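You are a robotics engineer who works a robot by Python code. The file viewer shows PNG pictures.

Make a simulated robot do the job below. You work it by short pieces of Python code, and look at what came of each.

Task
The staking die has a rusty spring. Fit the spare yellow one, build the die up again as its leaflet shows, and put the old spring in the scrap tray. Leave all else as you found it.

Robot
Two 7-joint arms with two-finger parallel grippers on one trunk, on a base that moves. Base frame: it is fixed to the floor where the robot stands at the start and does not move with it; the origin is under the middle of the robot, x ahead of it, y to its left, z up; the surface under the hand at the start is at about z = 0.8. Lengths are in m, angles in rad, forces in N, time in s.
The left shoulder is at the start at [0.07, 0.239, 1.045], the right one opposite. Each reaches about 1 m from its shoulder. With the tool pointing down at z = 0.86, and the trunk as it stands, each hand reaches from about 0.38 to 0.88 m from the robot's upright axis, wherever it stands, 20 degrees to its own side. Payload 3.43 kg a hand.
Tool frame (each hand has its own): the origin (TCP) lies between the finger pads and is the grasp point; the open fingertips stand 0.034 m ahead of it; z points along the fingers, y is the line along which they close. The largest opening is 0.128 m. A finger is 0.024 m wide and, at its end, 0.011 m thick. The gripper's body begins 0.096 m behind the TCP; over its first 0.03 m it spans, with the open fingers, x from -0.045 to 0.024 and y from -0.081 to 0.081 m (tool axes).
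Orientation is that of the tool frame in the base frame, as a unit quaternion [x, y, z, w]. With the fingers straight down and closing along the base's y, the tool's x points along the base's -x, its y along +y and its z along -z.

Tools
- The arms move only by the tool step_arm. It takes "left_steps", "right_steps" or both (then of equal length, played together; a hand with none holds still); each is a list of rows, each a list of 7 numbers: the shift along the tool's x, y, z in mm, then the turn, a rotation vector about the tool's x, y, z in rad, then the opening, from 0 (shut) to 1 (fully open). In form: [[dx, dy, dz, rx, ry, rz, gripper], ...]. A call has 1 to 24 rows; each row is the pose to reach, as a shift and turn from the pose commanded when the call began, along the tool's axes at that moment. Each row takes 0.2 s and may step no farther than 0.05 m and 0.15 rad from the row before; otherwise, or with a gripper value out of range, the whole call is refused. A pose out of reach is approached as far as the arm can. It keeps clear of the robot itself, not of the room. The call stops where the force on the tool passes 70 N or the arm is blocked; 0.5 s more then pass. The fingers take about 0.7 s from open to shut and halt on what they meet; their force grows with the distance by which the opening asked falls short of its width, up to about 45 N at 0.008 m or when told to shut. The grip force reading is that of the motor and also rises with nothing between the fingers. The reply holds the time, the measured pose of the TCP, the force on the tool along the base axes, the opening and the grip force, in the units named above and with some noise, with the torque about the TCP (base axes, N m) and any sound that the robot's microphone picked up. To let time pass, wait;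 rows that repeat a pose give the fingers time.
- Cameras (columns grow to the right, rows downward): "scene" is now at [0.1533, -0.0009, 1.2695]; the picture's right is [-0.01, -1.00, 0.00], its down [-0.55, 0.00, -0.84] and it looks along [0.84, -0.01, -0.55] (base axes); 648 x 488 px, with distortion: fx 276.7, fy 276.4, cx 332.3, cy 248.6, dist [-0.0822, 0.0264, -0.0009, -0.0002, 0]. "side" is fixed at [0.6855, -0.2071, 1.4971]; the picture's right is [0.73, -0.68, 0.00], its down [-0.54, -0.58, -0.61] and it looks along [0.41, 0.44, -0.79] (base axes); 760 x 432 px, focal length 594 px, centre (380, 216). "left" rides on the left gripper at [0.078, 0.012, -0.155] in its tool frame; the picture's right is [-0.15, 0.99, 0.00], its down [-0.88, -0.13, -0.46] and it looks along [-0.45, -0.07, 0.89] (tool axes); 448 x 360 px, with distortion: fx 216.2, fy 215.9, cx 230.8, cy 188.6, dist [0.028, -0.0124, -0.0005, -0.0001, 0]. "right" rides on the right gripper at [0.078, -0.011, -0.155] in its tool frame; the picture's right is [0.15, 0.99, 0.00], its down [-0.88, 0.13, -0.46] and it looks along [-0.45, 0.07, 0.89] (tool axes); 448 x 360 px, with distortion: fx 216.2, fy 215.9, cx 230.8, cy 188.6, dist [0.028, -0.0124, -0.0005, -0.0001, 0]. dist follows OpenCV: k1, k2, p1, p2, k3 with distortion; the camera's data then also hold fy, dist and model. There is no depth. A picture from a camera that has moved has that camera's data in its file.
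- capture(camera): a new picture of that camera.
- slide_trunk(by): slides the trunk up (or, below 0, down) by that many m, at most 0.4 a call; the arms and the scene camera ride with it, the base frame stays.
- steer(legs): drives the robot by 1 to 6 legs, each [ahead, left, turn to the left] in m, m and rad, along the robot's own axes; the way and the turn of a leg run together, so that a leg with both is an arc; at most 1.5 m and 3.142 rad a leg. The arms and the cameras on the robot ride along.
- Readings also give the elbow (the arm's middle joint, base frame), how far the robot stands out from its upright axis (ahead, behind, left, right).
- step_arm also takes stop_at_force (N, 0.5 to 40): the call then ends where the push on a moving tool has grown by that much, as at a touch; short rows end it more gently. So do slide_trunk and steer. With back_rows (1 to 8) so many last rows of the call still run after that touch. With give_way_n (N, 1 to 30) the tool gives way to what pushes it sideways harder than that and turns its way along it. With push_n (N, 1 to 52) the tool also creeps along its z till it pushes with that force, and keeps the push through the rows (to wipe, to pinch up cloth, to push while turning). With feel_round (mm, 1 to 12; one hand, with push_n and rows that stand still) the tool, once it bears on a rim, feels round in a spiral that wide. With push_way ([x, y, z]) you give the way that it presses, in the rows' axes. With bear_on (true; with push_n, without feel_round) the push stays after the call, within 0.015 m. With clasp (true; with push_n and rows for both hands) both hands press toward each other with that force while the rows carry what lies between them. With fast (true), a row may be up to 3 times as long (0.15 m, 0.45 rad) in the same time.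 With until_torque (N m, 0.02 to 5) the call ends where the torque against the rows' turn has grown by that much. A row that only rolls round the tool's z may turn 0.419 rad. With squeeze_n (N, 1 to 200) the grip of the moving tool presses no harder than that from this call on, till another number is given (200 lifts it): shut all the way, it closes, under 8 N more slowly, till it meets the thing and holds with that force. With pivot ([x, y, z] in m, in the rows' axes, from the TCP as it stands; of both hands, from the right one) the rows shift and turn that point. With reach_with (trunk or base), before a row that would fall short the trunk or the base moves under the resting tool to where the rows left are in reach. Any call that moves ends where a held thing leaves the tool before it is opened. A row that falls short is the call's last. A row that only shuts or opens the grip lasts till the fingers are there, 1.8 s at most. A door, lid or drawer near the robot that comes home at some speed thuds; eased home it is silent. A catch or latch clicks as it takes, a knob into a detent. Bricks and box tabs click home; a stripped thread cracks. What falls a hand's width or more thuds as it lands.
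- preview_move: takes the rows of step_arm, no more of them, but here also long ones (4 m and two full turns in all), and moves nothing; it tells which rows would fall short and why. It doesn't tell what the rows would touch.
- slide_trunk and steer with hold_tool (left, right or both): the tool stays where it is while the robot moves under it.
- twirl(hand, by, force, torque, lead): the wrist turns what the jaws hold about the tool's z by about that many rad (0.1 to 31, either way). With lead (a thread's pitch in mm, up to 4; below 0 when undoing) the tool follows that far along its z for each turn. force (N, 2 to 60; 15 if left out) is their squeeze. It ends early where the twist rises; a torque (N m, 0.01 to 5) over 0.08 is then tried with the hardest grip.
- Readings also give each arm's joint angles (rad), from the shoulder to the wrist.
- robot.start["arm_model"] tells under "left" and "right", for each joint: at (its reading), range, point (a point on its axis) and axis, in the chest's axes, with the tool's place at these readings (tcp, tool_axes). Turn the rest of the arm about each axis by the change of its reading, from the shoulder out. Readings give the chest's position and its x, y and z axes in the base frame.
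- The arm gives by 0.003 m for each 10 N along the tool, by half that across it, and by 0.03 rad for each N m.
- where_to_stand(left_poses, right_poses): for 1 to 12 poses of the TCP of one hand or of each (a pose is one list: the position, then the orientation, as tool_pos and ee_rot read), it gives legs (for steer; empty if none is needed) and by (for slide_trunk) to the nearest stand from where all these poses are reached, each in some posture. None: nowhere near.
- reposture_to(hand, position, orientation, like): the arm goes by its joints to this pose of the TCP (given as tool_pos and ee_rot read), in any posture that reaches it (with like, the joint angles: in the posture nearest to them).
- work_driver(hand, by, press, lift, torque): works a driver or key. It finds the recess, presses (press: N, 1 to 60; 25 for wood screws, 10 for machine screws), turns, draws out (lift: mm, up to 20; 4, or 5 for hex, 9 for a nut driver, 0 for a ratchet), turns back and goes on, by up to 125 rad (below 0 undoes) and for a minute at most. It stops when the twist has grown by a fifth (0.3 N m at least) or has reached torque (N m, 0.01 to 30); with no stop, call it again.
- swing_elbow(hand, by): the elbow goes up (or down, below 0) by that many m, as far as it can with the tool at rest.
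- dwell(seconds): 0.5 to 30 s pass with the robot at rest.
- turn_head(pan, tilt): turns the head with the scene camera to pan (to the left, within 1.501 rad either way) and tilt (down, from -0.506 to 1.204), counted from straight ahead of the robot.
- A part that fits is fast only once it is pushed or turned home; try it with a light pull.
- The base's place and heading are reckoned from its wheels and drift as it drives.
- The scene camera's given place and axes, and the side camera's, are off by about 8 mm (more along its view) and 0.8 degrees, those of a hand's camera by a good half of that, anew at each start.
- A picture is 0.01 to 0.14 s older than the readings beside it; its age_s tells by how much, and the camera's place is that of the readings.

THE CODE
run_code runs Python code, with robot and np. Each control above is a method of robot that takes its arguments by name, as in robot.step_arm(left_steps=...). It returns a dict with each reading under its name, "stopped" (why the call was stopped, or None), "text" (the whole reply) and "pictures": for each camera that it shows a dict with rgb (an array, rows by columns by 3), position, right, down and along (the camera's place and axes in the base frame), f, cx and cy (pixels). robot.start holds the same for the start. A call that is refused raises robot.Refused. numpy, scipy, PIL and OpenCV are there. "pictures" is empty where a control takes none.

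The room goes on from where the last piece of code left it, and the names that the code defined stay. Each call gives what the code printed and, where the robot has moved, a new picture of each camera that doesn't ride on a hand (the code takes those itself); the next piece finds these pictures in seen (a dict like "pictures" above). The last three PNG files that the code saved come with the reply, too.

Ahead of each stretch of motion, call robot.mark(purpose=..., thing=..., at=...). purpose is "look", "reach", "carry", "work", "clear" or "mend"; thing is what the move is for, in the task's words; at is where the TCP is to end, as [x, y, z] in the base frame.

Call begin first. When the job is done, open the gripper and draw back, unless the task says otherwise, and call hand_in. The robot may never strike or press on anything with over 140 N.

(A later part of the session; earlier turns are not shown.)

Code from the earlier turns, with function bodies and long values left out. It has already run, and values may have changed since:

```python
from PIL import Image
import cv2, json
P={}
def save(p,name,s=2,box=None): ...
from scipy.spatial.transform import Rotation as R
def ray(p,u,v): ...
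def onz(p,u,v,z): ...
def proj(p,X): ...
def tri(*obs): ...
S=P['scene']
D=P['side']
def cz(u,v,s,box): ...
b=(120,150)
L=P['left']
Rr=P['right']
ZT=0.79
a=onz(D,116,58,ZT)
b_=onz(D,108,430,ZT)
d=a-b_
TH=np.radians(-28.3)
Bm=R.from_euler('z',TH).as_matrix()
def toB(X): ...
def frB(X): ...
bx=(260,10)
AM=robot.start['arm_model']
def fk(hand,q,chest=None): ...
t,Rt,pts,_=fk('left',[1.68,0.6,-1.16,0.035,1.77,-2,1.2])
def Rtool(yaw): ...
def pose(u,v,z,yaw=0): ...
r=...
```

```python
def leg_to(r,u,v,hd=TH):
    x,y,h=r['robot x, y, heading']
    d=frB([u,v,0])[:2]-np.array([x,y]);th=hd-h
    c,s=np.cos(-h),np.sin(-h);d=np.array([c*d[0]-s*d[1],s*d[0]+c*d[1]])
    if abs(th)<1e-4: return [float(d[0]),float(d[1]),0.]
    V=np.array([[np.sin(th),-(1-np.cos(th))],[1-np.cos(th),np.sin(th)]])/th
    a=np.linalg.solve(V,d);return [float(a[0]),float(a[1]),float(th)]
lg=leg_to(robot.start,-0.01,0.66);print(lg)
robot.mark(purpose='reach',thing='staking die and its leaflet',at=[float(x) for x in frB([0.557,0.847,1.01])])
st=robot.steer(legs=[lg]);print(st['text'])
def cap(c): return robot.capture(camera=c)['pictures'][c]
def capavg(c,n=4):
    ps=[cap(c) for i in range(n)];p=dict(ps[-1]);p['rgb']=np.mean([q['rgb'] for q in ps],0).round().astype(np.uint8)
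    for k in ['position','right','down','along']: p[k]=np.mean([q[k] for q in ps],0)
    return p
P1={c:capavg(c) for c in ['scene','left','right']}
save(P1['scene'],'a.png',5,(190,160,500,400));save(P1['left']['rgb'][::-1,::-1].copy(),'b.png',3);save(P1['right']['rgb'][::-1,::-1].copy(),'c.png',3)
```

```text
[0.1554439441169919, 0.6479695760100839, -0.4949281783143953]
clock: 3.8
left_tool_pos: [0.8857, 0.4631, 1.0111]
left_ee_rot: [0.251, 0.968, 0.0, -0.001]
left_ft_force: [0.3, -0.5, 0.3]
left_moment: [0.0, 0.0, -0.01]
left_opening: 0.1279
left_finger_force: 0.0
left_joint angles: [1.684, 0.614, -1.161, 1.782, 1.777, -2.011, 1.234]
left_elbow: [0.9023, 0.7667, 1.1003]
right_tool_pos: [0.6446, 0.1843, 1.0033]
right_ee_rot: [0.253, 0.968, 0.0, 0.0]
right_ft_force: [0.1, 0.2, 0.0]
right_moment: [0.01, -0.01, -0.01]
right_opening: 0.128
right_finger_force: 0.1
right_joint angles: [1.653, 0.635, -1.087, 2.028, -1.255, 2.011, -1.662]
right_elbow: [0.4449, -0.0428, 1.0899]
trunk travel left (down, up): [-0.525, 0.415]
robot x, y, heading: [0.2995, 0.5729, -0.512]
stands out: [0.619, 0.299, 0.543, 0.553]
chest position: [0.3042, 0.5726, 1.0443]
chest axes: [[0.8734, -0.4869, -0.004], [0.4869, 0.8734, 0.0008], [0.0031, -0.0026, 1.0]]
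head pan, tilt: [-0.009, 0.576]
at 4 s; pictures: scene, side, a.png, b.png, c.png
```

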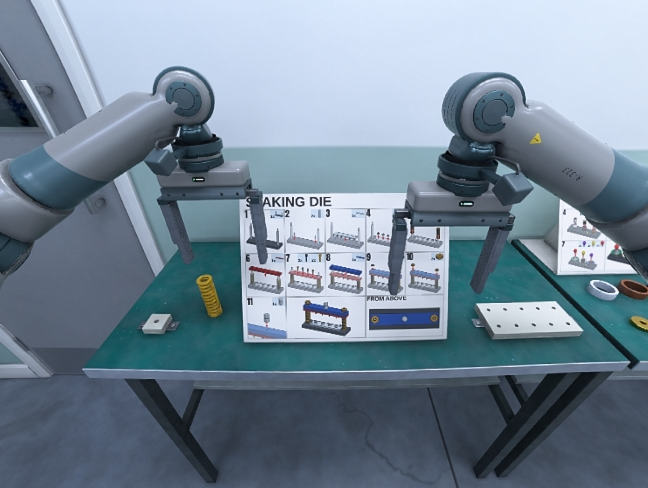

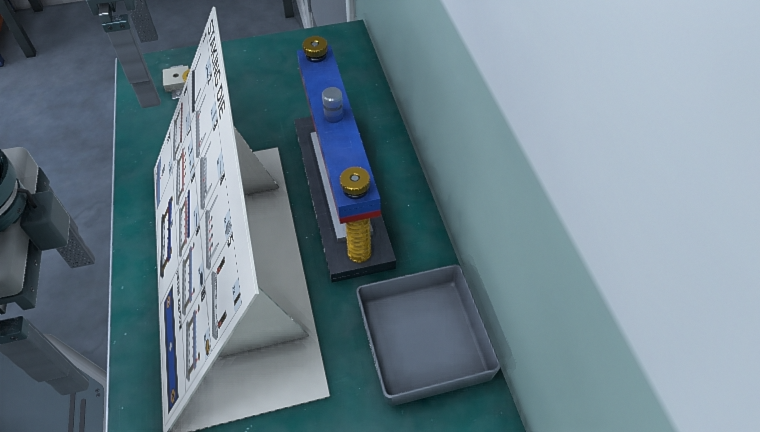

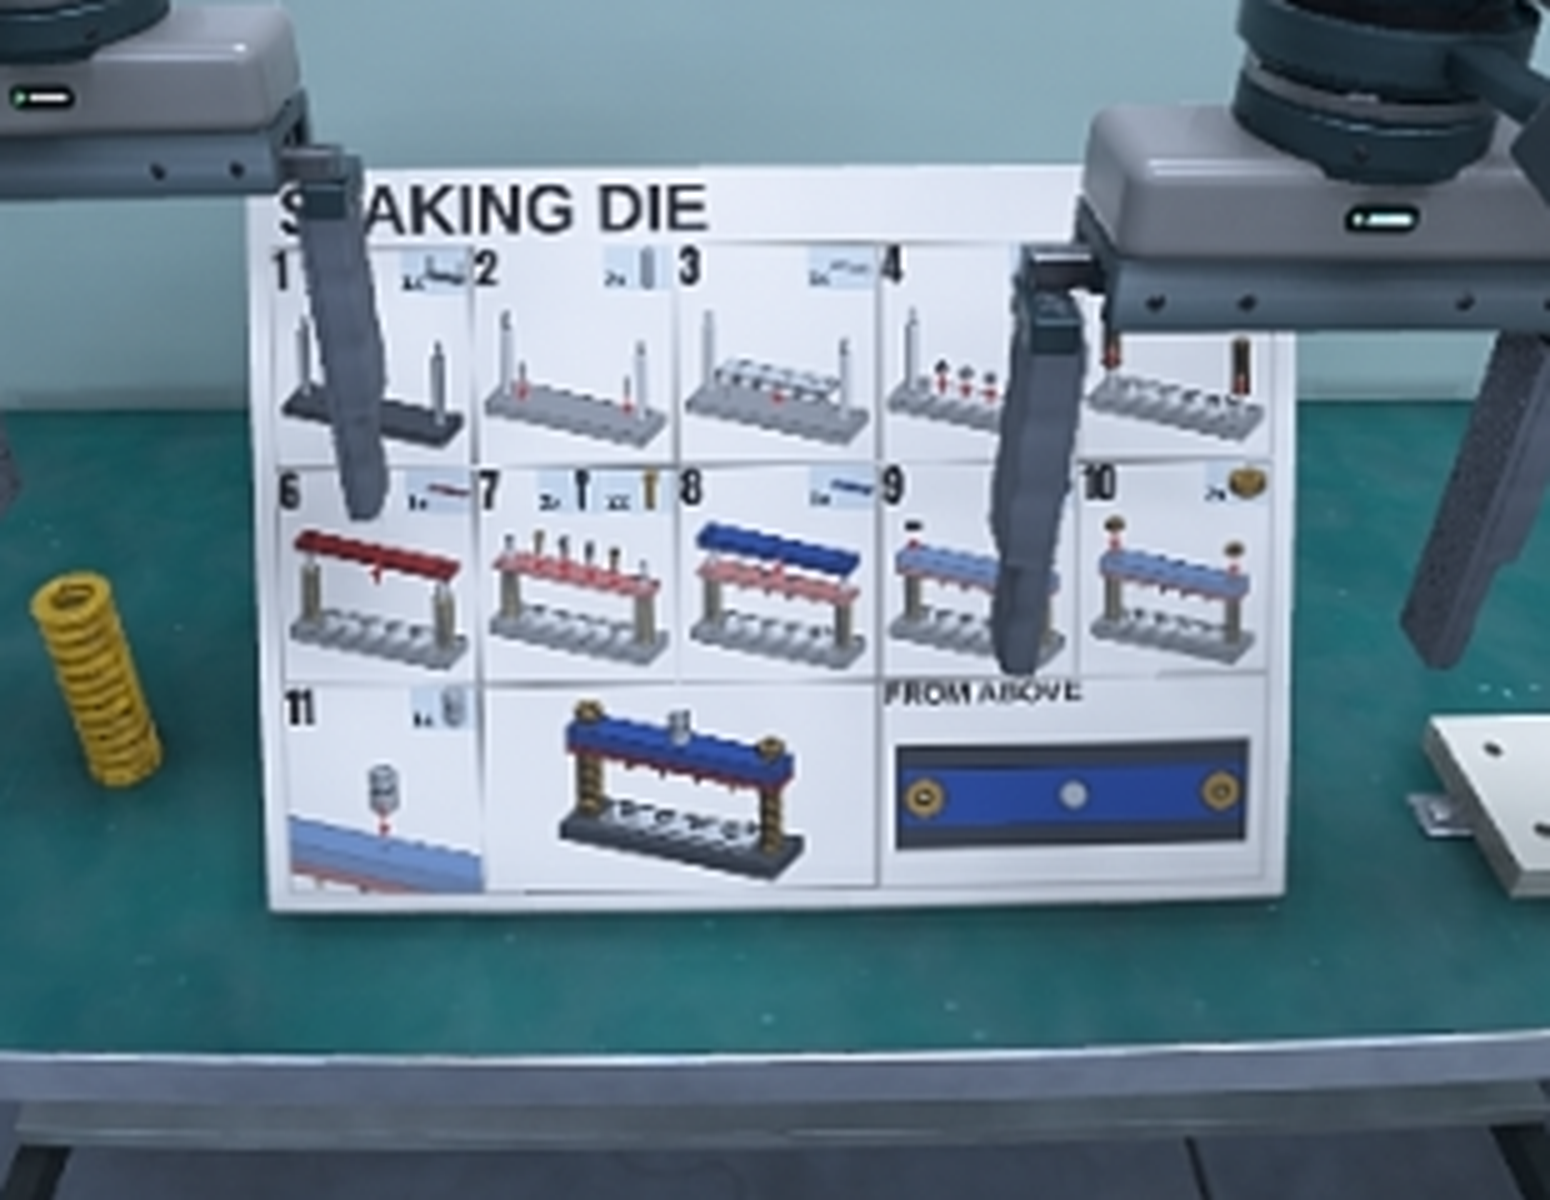

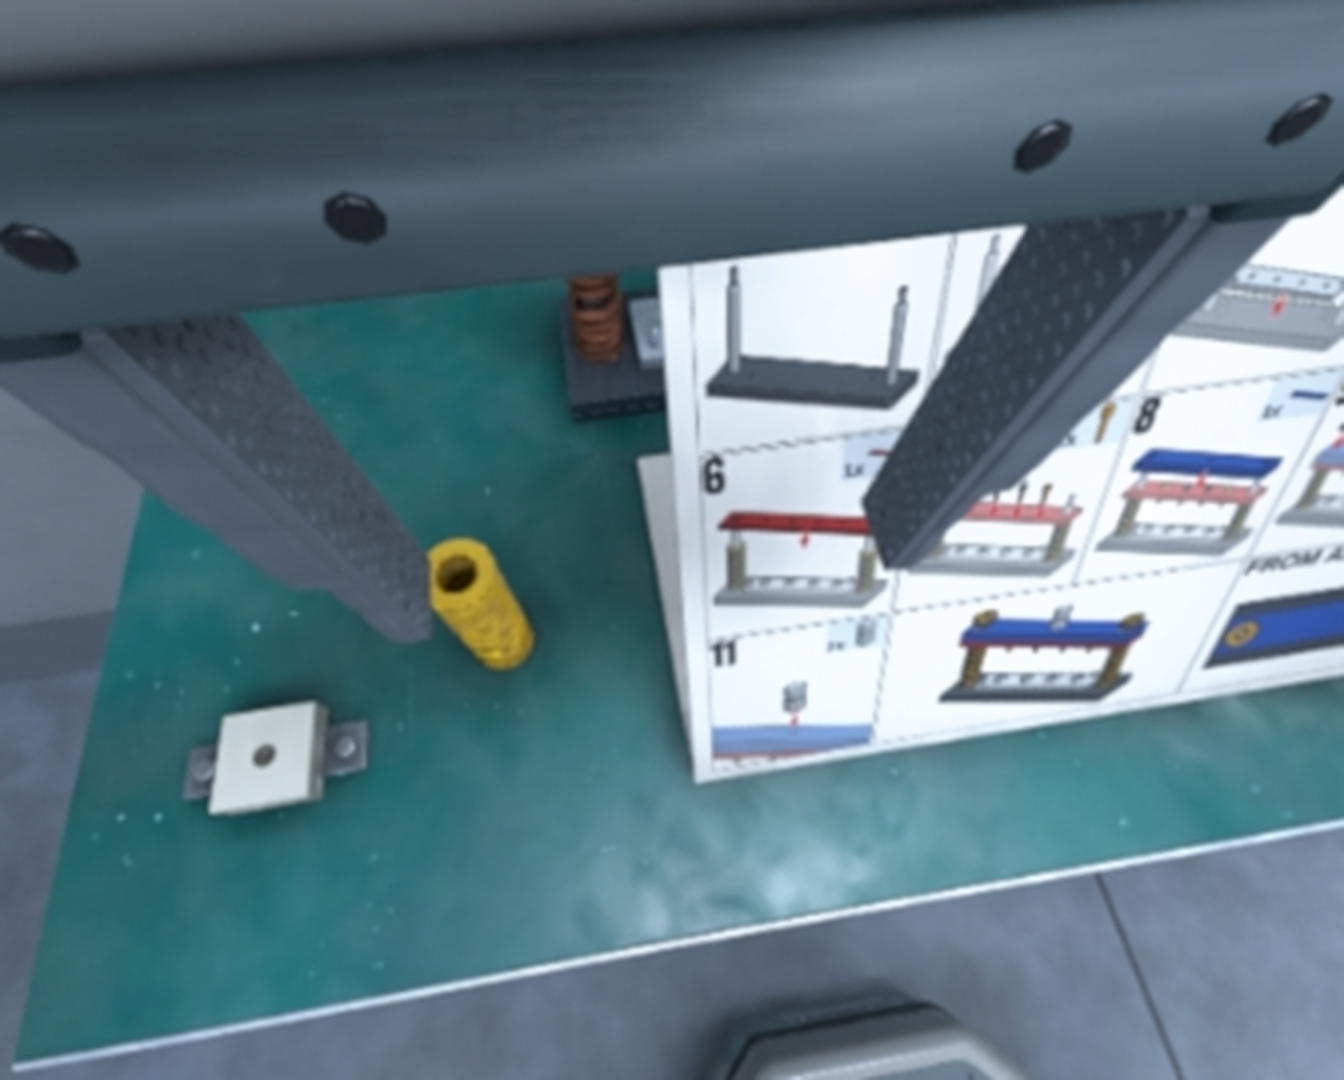

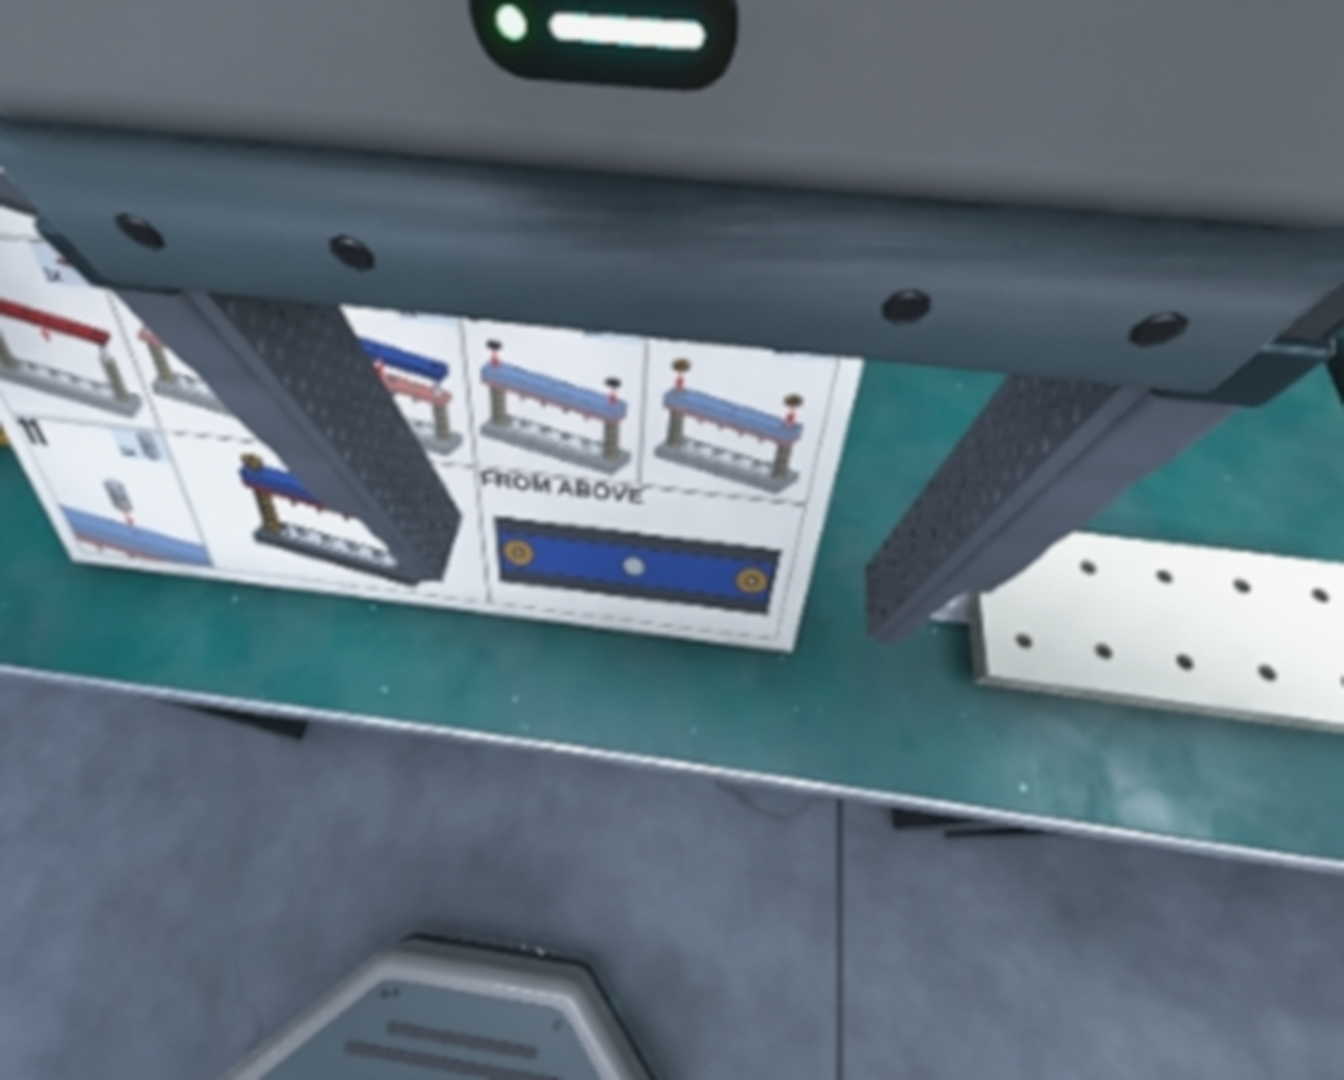

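```python
robot.mark(purpose='reach',thing='nuts of the staking die',at=[float(x) for x in frB([0.70,0.85,1.29])])
st=robot.slide_trunk(by=0.28)
P2={c:capavg(c,3) for c in ['scene','left','right']}
lg=leg_to(st,0.13,0.67);print(lg)
st=robot.steer(legs=[lg]);print(st['text'])
P3={c:capavg(c) for c in ['scene','left','right','side']}
save(P3['scene'],'a.png',4,(150,220,520,488));save(P3['left']['rgb'][::-1,::-1].copy(),'b.png',3);save(P3['right']['rgb'][::-1,::-1].copy(),'c.png',3)
```

```text
[0.1375976845675032, 0.024782332240976312, 0.018071821685604728]
clock: 9.9
left_tool_pos: [1.0213, 0.4311, 1.2912]
left_ee_rot: [0.243, 0.97, 0.001, -0.001]
left_ft_force: [-0.1, -0.2, -0.1]
left_moment: [0.01, -0.02, 0.01]
left_opening: 0.1279
left_finger_force: 0.0
left_joint angles: [1.688, 0.614, -1.159, 1.784, 1.78, -2.012, 1.236]
left_elbow: [1.0319, 0.7362, 1.3793]
right_tool_pos: [0.7841, 0.1473, 1.2835]
right_ee_rot: [0.242, 0.97, 0.001, -0.001]
right_ft_force: [-0.1, -0.8, 0.0]
right_moment: [-0.01, -0.02, 0.0]
right_opening: 0.128
right_finger_force: 0.0
right_joint angles: [1.656, 0.635, -1.086, 2.028, -1.251, 2.012, -1.66]
right_elbow: [0.5887, -0.0852, 1.3673]
trunk travel left (down, up): [-0.803, 0.137]
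robot x, y, heading: [0.4304, 0.5329, -0.49]
stands out: [0.619, 0.299, 0.543, 0.552]
chest position: [0.4369, 0.5318, 1.3224]
chest axes: [[0.882, -0.4712, -0.0037], [0.4712, 0.8821, 0.0001], [0.0032, -0.0018, 1.0]]
head pan, tilt: [-0.009, 0.576]
at 10 s; pictures: scene, side, a.png, b.png, c.png
```

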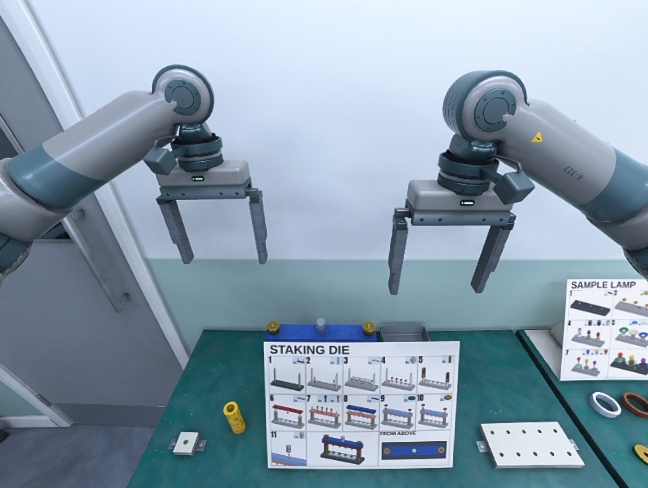

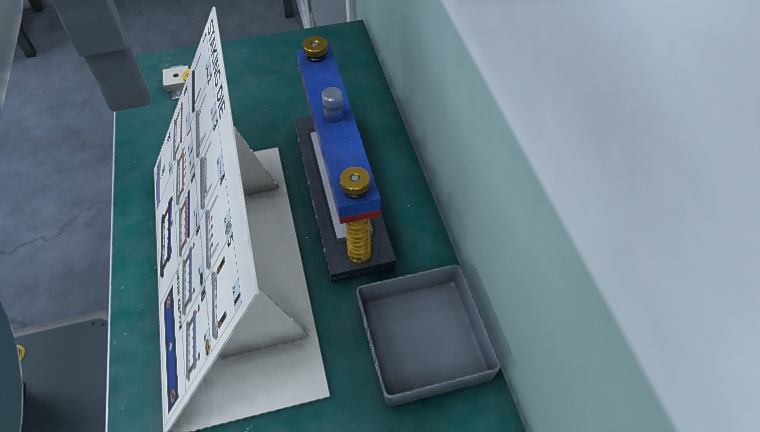

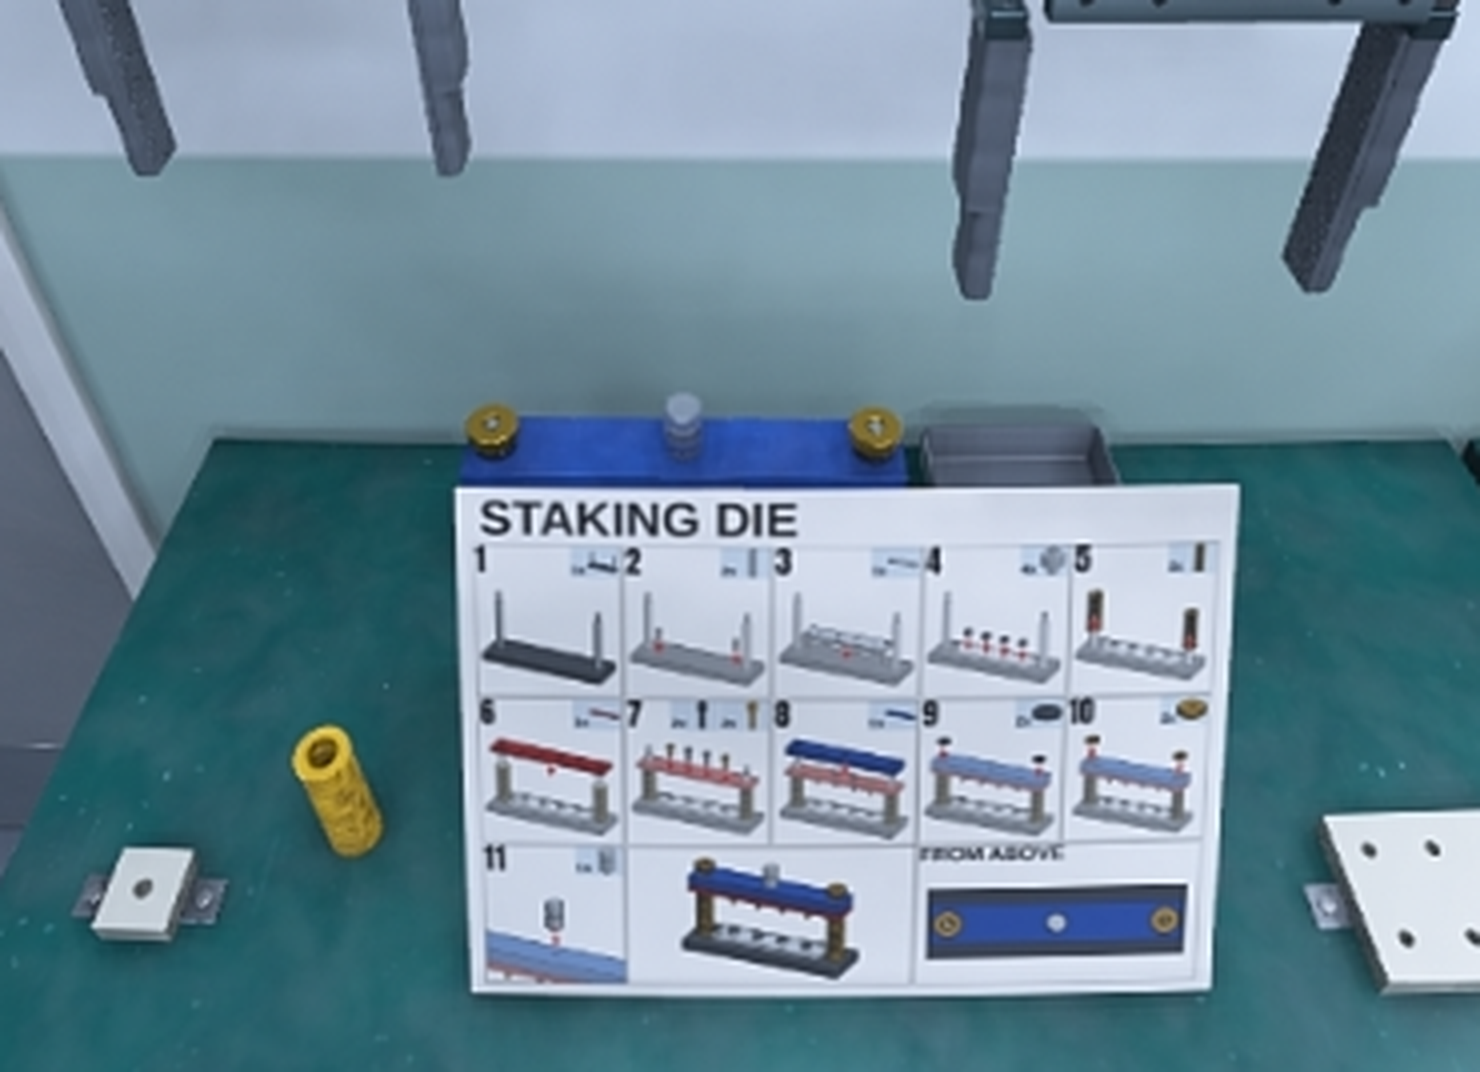

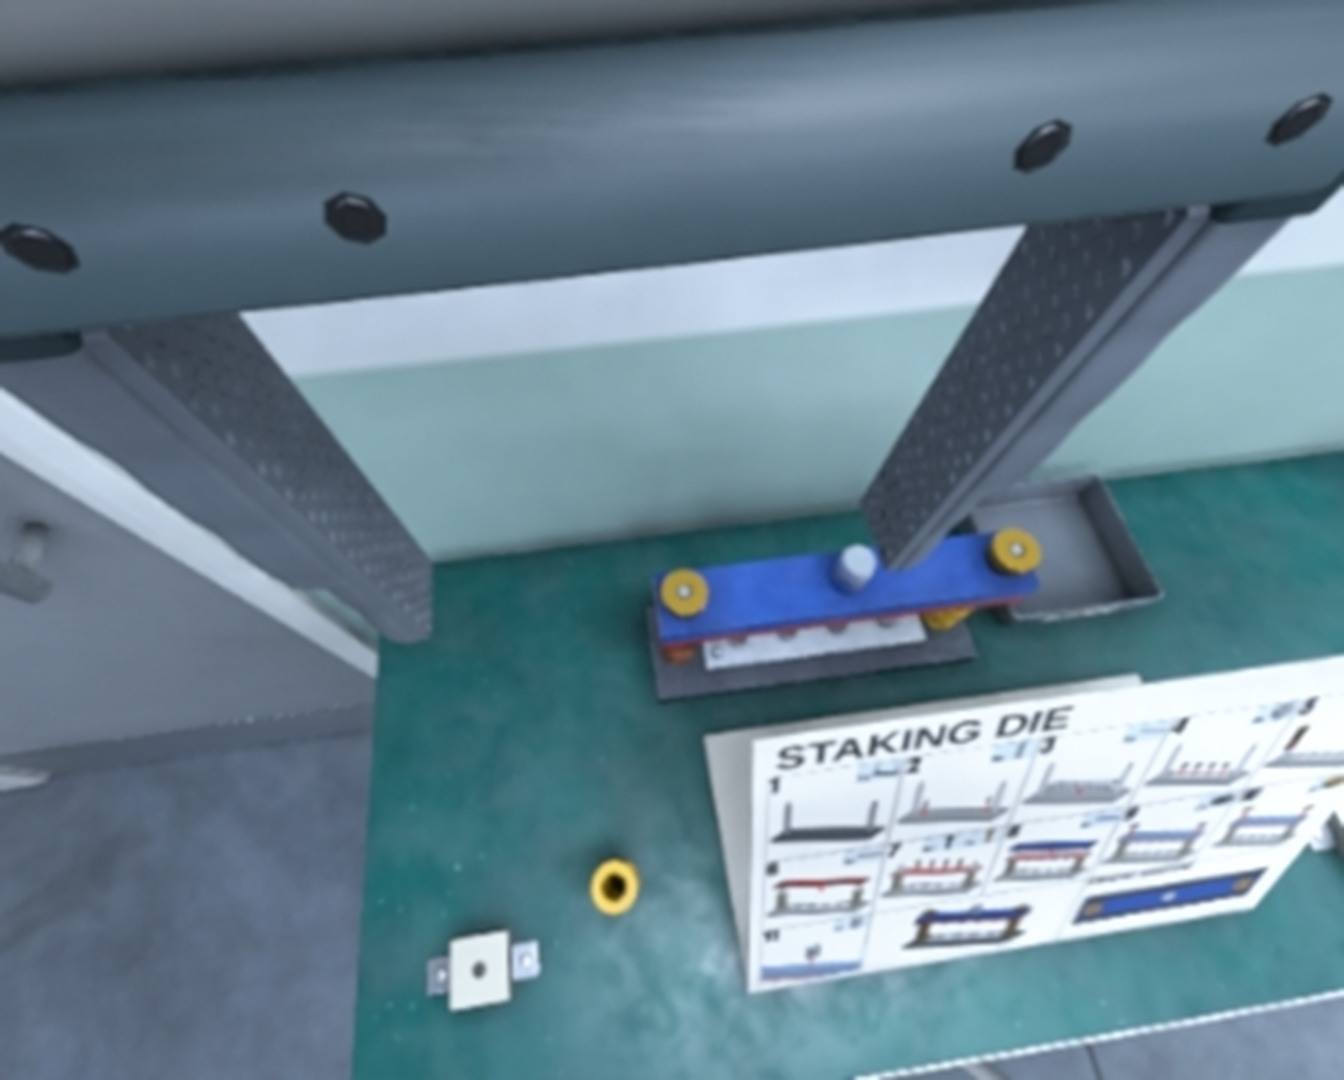

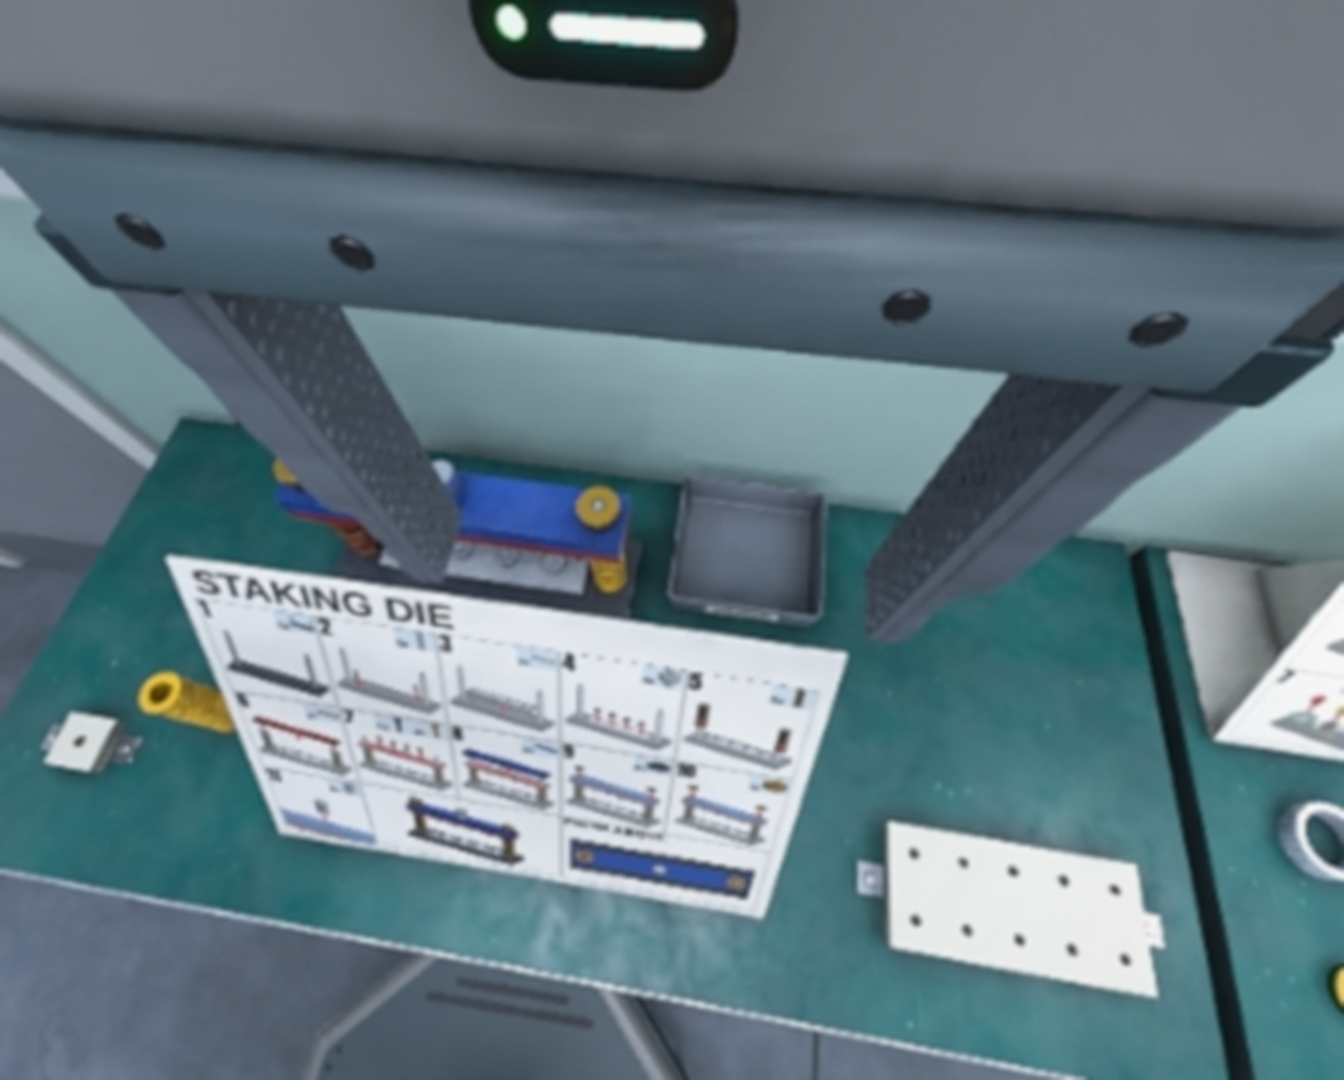

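```python
def fl(u,v,s=3): return (447-((u+.5)/s-.5),359-((v+.5)/s-.5))
S3,L3,R3=P3['scene'],P3['left'],P3['right'];sb=(150,220)
def show(n,*obs):
    X,e=tri(*obs);print(n,toB(X),e);return toB(X)
show('nutL',(S3,*cz(491,424,4,sb)),(L3,*fl(684,591)))
show('nutR',(S3,*cz(876,426,4,sb)),(L3,*fl(1016,550)),(R3,*fl(598,506)))
show('nutR hands',(L3,*fl(1016,550)),(R3,*fl(598,506)))
show('shank',(S3,*cz(683,408,4,sb)),(L3,*fl(858,561)))
show('spare top',(S3,*cz(322,752,4,sb)),(L3,*fl(615,886)),(R3,*fl(160,693)))
show('spare top h',(L3,*fl(615,886)),(R3,*fl(160,693)))
show('block',(S3,*cz(143,888,4,sb)),(L3,*fl(479,970)),(R3,*fl(79,741)))
show('leafTL',(S3,*cz(456,487,4,sb)),(L3,*fl(754,741)),(R3,*fl(167,556)))
show('leafTR',(S3,*cz(1240,485,4,sb)),(R3,*fl(847,654)))
show('leafBL',(S3,*cz(472,993,4,sb)),(L3,*fl(750,993)),(R3,*fl(280,833)))
show('leafBR',(S3,*cz(1212,988,4,sb)),(L3,*fl(1252,909)),(R3,*fl(764,917)))
show('benchBL',(S3,*cz(215,438,4,sb)),(R3,*fl(182,420)))
show('trayBR',(L3,*fl(1098,478)),(R3,*fl(826,494)))
show('trayFR',(L3,*fl(1163,596)),(R3,*fl(821,614)))
for k in ['position','right','down','along']: print(k,L3[k],R3[k])
for i in range(5):
    r=robot.capture(camera='left');print(r['left_tool_pos'],r['left_ee_rot'],r['right_tool_pos'],r['left_ft_force'],r['clock'])
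```

```text
nutL [0.7785 0.8274 0.9801] [0.003, 0.003]
nutR [0.775  0.5691 0.9809] [0.0062, 0.0039, 0.0031]
nutR hands [0.7752 0.5657 0.9817] [0.0013, 0.0013]
shank [0.775  0.6993 1.0012] [0.0038, 0.0038]
spare top [0.5949 0.9047 0.8973] [0.0054, 0.0021, 0.0045]
spare top h [0.5938 0.9043 0.8908] [0.0011, 0.0011]
block [0.5516 1.0221 0.8113] [0.0054, 0.0039, 0.0053]
leafTL [0.6578 0.8128 1.0647] [0.0046, 0.0025, 0.0026]
leafTR [0.6632 0.3892 1.0522] [0.0022, 0.0022]
leafBL [0.5047 0.8125 0.8074] [0.0061, 0.0035, 0.0053]
leafBR [0.5034 0.394  0.8136] [0.0069, 0.004, 0.0058]
benchBL [0.9163 1.1188 0.7891] [0.006, 0.006]
trayBR [0.8914 0.3564 0.8454] [0.0007, 0.0007]
trayFR [0.7577 0.3587 0.8501] [0.001, 0.001]
position [0.9569 0.4783 1.4465] [0.7105 0.1737 1.4397]
right [0.5957 0.8032 0.001 ] [ 0.3366  0.9417 -0.0011]
down [ 0.7155 -0.5313  0.4536] [ 0.8388 -0.2993  0.4549]
along [ 0.3649 -0.2695 -0.8912] [ 0.428  -0.154  -0.8906]
Traceback (most recent call last):
  File "code8", line 22, in <module>
    r=robot.capture(camera='left');print(r['left_tool_pos'],r['left_ee_rot'],r['right_tool_pos'],r['left_ft_force'],r['clock'])
                                         ~^^^^^^^^^^^^^^^^^
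KeyError: 'left_tool_pos'
at 10 s; pictures: none, as the robot has not moved
```

```python
from PIL import ImageDraw
print(robot.capture(camera='left').keys())
def meas(r,h): return np.array(r[h+'_tool_pos'],float),R.from_quat(r[h+'_ee_rot'])
MOUNT={}
for h in ['left','right']:
    ts=[];Rs=[]
    for p,r in [(P3[h],st),(P[h],robot.start)]:
        t,Q=meas(r,h);C=np.stack([p['right'],p['down'],p['along']],1)
        ts.append(Q.inv().apply(p['position']-t));Rs.append(Q.inv()*R.from_matrix(C))
    print(h,ts,[x.as_matrix().T.round(4).tolist() for x in Rs])
    MOUNT[h]=(np.mean(ts,0),R.concatenate(Rs).mean())
def toolcam(h,p=None,M=None):
    t,Q=(M or MOUNT)[h];C=Q.as_matrix();q=dict(p or P3[h]);q.update(position=t,right=C[:,0],down=C[:,1],along=C[:,2]);return q
def overlay(p,pts,box,s,name=None,px=False,gain=1.0):
    im=Image.fromarray(np.clip(255*(p['rgb']/255.)**(1/gain),0,255).astype(np.uint8)).crop(box);im=im.resize((int(im.width*s),int(im.height*s)),Image.BICUBIC)
    d=ImageDraw.Draw(im)
    if pts is not None and len(pts):
        for u,v in (pts if px else proj(p,np.array(pts))):
            x=(u-box[0]+.5)*s-.5;y=(v-box[1]+.5)*s-.5;d.ellipse([x-1.5,y-1.5,x+1.5,y+1.5],fill=(255,0,0))
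    if name: im.save(name)
    return im
def tile(ims,name,cols=2):
    w=max(i.width for i in ims);h=max(i.height for i in ims);n=-(-len(ims)//cols)
    o=Image.new('RGB',(w*cols,h*n))
    for k,i in enumerate(ims): o.paste(i,(w*(k%cols),h*(k//cols)))
    o.save(name)
pts=[[x,s*y,z] for x in(-.012,.012) for s in(-1,1) for y in (.064,.075) for z in (.034,)]+[[x,s*.064,z] for x in (-.012,.012) for s in (-1,1) for z in (0,-.034)]
ims=[]
for h,p in [('left',P1['left']),('right',P3['right'])]:
    q=toolcam(h,p)
    for s_ in (-1,1):
        c=proj(q,[0,s_*.066,.02])[0].astype(int);box=(c[0]-35,c[1]-30,c[0]+35,c[1]+35);print(h,s_,box)
        ims.append(overlay(q,pts,box,10,gain=1.6))
tile(ims,'a.png')
```

```text
dict_keys(['stopped', 'text', 'taken', 'pictures'])
left [array([ 0.0794,  0.0115, -0.1551]), array([ 0.0771,  0.0132, -0.155 ])] [[[-0.1467, 0.9892, 0.0001], [-0.8804, -0.1305, -0.4559], [-0.451, -0.0669, 0.89]], [[-0.1477, 0.989, -0.0005], [-0.8798, -0.1316, -0.4568], [-0.4519, -0.067, 0.8896]]]
right [array([ 0.0778, -0.011 , -0.156 ]), array([ 0.0761, -0.0104, -0.1551])] [[[0.1452, 0.9894, 0.0029], [-0.8799, 0.1305, -0.4568], [-0.4523, 0.0638, 0.8896]], [[0.1455, 0.9894, 0.0004], [-0.8811, 0.1298, -0.4547], [-0.4499, 0.0659, 0.8906]]]
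left -1 (np.int64(122), np.int64(157), np.int64(192), np.int64(222))
left 1 (np.int64(270), np.int64(137), np.int64(340), np.int64(202))
right -1 (np.int64(119), np.int64(136), np.int64(189), np.int64(201))
right 1 (np.int64(267), np.int64(156), np.int64(337), np.int64(221))
at 10 s; pictures: a.png
```

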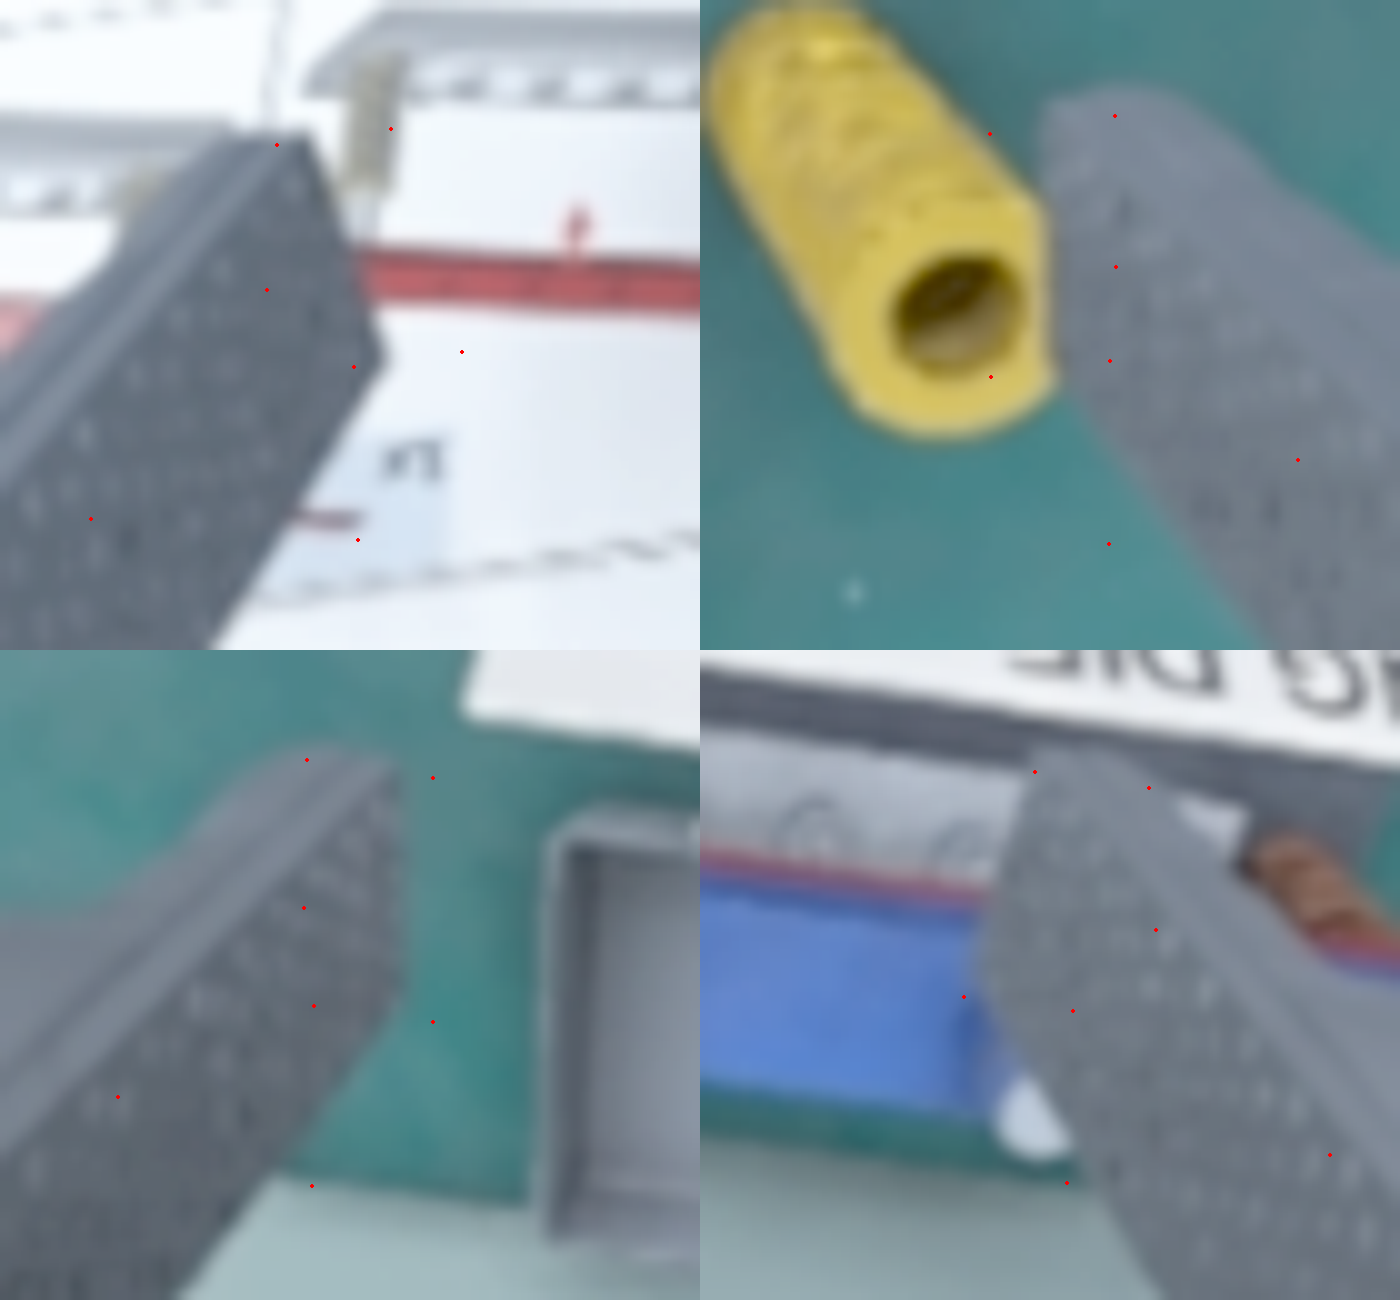

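```python
for i in range(4):
    r=robot.capture(camera='left');p=r['pictures']['left'];print(p['position'],p['right'],p['along'],p['age_s'])
print(r['text'],r['taken'])
print(P['left']['position'],robot.start['left_tool_pos'],robot.start['left_ee_rot'],st['left_ee_rot'])
def rel(r,h,pos,Q,g):
    t,Q0=meas(r,h);return list(Q0.inv().apply(np.array(pos)-t)*1000)+list((Q0.inv()*Q).as_rotvec())+[g]
for yl,yr in [(0,0),(-np.pi/2,-np.pi/2),(np.pi/2,-np.pi/2)]:
    r=robot.preview_move(left_steps=[rel(st,'left',frB([.778,.828,1.08]),Rtool(yl),.5),rel(st,'left',frB([.778,.828,.87]),Rtool(yl),.5),rel(st,'left',frB([.75,.98,.826]),Rtool(yl),.5),rel(st,'left',frB([.594,.904,.88]),Rtool(yl),.5)],right_steps=[rel(st,'right',frB([.775,.566,1.08]),Rtool(yr),.5),rel(st,'right',frB([.775,.566,1.0]),Rtool(yr),.5),rel(st,'right',frB([.72,.3,.826]),Rtool(yr),.5),rel(st,'right',frB([.775,.65,1.1]),Rtool(yr),.5)])
    print(r['text'])
```

```text
[0.9569 0.4783 1.4465] [0.5957 0.8032 0.001 ] [ 0.3649 -0.2695 -0.8912] 0.047
[0.9569 0.4783 1.4465] [0.5957 0.8032 0.001 ] [ 0.3649 -0.2695 -0.8912] 0.047
[0.9569 0.4783 1.4465] [0.5957 0.8032 0.001 ] [ 0.3649 -0.2695 -0.8912] 0.047
[0.9569 0.4783 1.4465] [0.5957 0.8032 0.001 ] [ 0.3649 -0.2695 -0.8912] 0.047
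taken 
[0.4907 0.2004 1.1656] [0.5675, 0.1874, 1.0104] [-0.001, 1.0, 0.0, -0.001] [0.243, 0.97, 0.001, -0.001]
every row is in reach
every row is in reach
every row is in reach
at 10 s; pictures: scene, side
```

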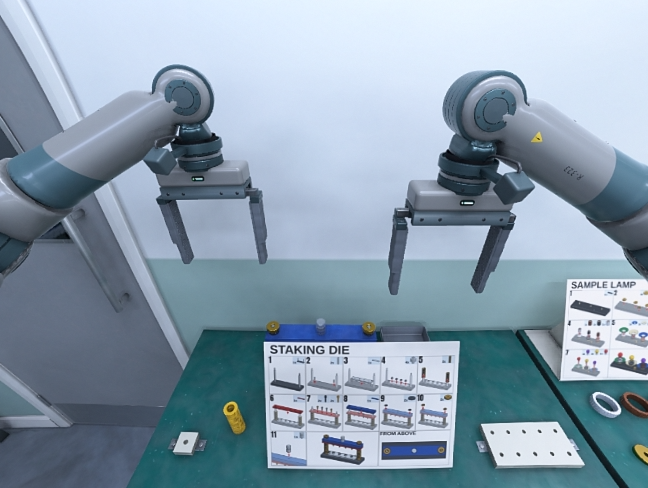

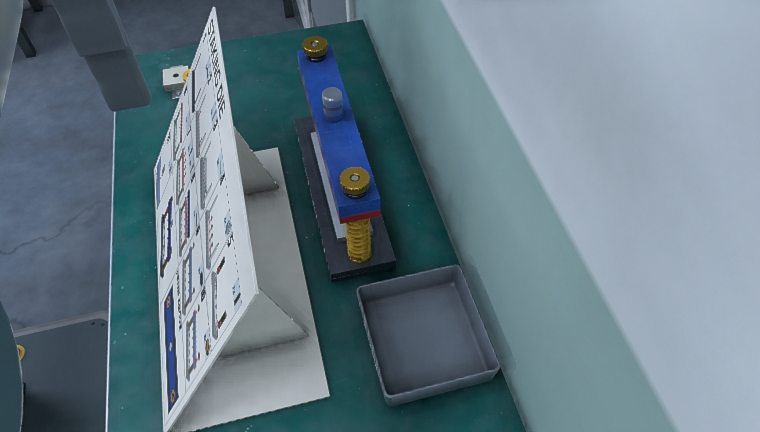

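```python
from scipy.spatial.transform import Slerp
def mkmount(sy):
    al=np.array([-.4512,-.0666*sy,.8899]);al/=np.linalg.norm(al)
    ri=np.array([-.1460*sy,.9893,0]);ri-=al*(ri@al);ri/=np.linalg.norm(ri)
    return (-al*0.1743,R.from_matrix(np.stack([ri,np.cross(al,ri),al],1)))
NOM={'left':mkmount(1),'right':mkmount(-1)}
RB=R.from_euler('z',TH)
def campose(h,p=None):
    p=p or cap(h);C=R.from_matrix(np.stack([p['right'],p['down'],p['along']],1))
    t,Q=NOM[h];Qt=C*Q.inv();return np.array(p['position'])-Qt.apply(t),Qt
def yawof(Q):
    e=(RB.inv()*Q*R.from_quat([0,1,0,0]).inv());x=e.apply([1,0,0]);z=e.apply([0,0,1])
    return np.arctan2(x[1],x[0]),z[:2]
LOG=[]
GRIP={'left':1.,'right':1.}
def status(r,hs=('left','right')):
    print('t',r['clock'],'stopped',r['stopped'])
    for h in hs:
        t,Q=campose(h);tm,Qm=meas(r,h);y,tl=yawof(Q)
        LOG.append((h,t,Q,tm,Qm))
        print(h,'B',toB(t),'read',toB(tm),'yaw %.4f'%y,'tilt',tl,'F',toB(r[h+'_ft_force']).round(1),'M',toB(r[h+'_moment']).round(2),'open',r[h+'_opening'],'gf',r[h+'_finger_force'])
        print('    q',r[h+'_joint angles'],'elbow',toB(r[h+'_elbow']))
    ex=[l for l in r['text'].split('\n') if not any(l.startswith(k) for k in ('clock','left_','right_','trunk','robot x','stands','chest','head'))]
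    if ex: print('  >>',ex)
def curve(p0,Q0,g0,wps,blend=0.03):
    # wps: (posB, rot or yaw or None, grip or None); dense, corner-rounded path
    Ps=[np.array(p0)];Qs=[Q0];Gs=[g0]
    for w in wps:
        Ps.append(frB(w[0]));q=w[1] if len(w)>1 else None
        Qs.append(Qs[-1] if q is None else (q if isinstance(q,R) else Rtool(q)))
        Gs.append(Gs[-1] if len(w)<3 or w[2] is None else w[2])
    Ps=np.array(Ps)
    cost=[max(np.linalg.norm(Ps[i+1]-Ps[i]),(Qs[i].inv()*Qs[i+1]).magnitude()/3.,1e-4) for i in range(len(wps))]
    s=np.r_[0,np.cumsum(cost)];sl=Slerp(s,R.concatenate(Qs))
    def f(x):
        w=min(blend,x,s[-1]-x);xs=np.clip(x+np.linspace(-w,w,15),0,s[-1])
        p=np.array([np.interp(xs,s,Ps[:,k]).mean() for k in range(3)])
        return p,sl(xs).mean(),float(np.interp(x,s,Gs))
    return f,s[-1]
def profile(n,ramp=2.0):
    t=np.arange(n)+.5;v=np.minimum(1,np.minimum(t,n-t)/ramp+.1);return np.cumsum(v)/v.sum()
def plan(paths,step=0.04,n=None,blend=0.03,hold=0,start=None):
    C={}
    for h,w in paths.items():
        t,Q=(start or {}).get(h) or campose(h);C[h]=(t,Q)+curve(t,Q,GRIP[h],w,blend)
    Lm=max(c[3] for c in C.values())
    if n is None:
        n=1
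        while np.max(np.diff(np.r_[0,profile(n)]))*Lm>step: n+=1
    out={}
    for h,(t,Q,f,Lh) in C.items():
        rows=[]
        for x in profile(n):
            p,q,g=f(min(x,1)*Lh);rows.append([float(a) for a in list(Q.inv().apply(p-t)*1000)+list((Q.inv()*q).as_rotvec())+[g]])
        out[h+'_steps']=rows+[rows[-1]]*hold
    return out
def go(paths,step=0.04,n=None,blend=0.03,hold=0,quiet=False,start=None,**kw):
    global st
    rows=plan(paths,step,n,blend,hold,start)
    st=robot.step_arm(**rows,**kw)
    for h in paths: GRIP[h]=rows[h+'_steps'][-1][6]
    if not quiet: status(st,tuple(paths))
    return st
def mark(pu,th,B): robot.mark(purpose=pu,thing=th,at=[float(x) for x in frB(B)])
def W(mm): return mm/128.
status(st)
mark('reach','the two nuts of the die',[.778,.828,1.0])
go({'left':[([.778,.828,1.11],-0.5,W(80))],'right':[([.775,.566,1.11],-0.5,W(80))]})
P4={c:cap(c) for c in ['scene','left','right','side']}
save(P4['left']['rgb'][::-1,::-1].copy(),'b.png',3);save(P4['right']['rgb'][::-1,::-1].copy(),'c.png',3)
```

```text
t 9.9 stopped None
left B [0.694  0.8636 1.2912] read [0.6949 0.8638 1.2912] yaw 0.0023 tilt [ 0.0026 -0.0014] F [ 0.  -0.2 -0.1] M [ 0.02 -0.01  0.01] open 0.1279 gf 0.0
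    q [1.688, 0.614, -1.159, 1.784, 1.78, -2.012, 1.236] elbow [0.5595 1.1374 1.3793]
right B [0.6216 0.5015 1.2845] read [0.6205 0.5014 1.2835] yaw 0.0041 tilt [0.0012 0.0013] F [ 0.3 -0.8  0. ] M [ 0.   -0.02  0.  ] open 0.128 gf 0.0
    q [1.656, 0.635, -1.086, 2.028, -1.251, 2.012, -1.66] elbow [0.5587 0.2041 1.3673]
t 12.8 stopped None
left B [0.7793 0.8279 1.1103] read [0.7789 0.8283 1.1093] yaw -0.4956 tilt [-0.0013 -0.0027] F [0.1 0.4 0. ] M [-0.    0.02 -0.01] open 0.0801 gf 0.1
    q [1.571, 0.534, -1.503, 1.604, 1.566, -1.639, 0.569] elbow [0.5822 1.1032 1.3224]
right B [0.7766 0.5659 1.1103] read [0.7737 0.5664 1.1117] yaw -0.4998 tilt [0.0012 0.0046] F [ 0.4 -0.5  0.1] M [-0.01 -0.    0.01] open 0.0801 gf 0.2
    q [1.62, 0.461, -1.578, 1.593, -1.531, 1.587, -1.506] elbow [0.5964 0.2738 1.3432]
  >> ["left joints allow a turn about the tool's z of: [3.491, -2.443]", "right joints allow a turn about the tool's z of: [4.538, -1.396]"]
at 13 s; pictures: scene, side, b.png, c.png
```

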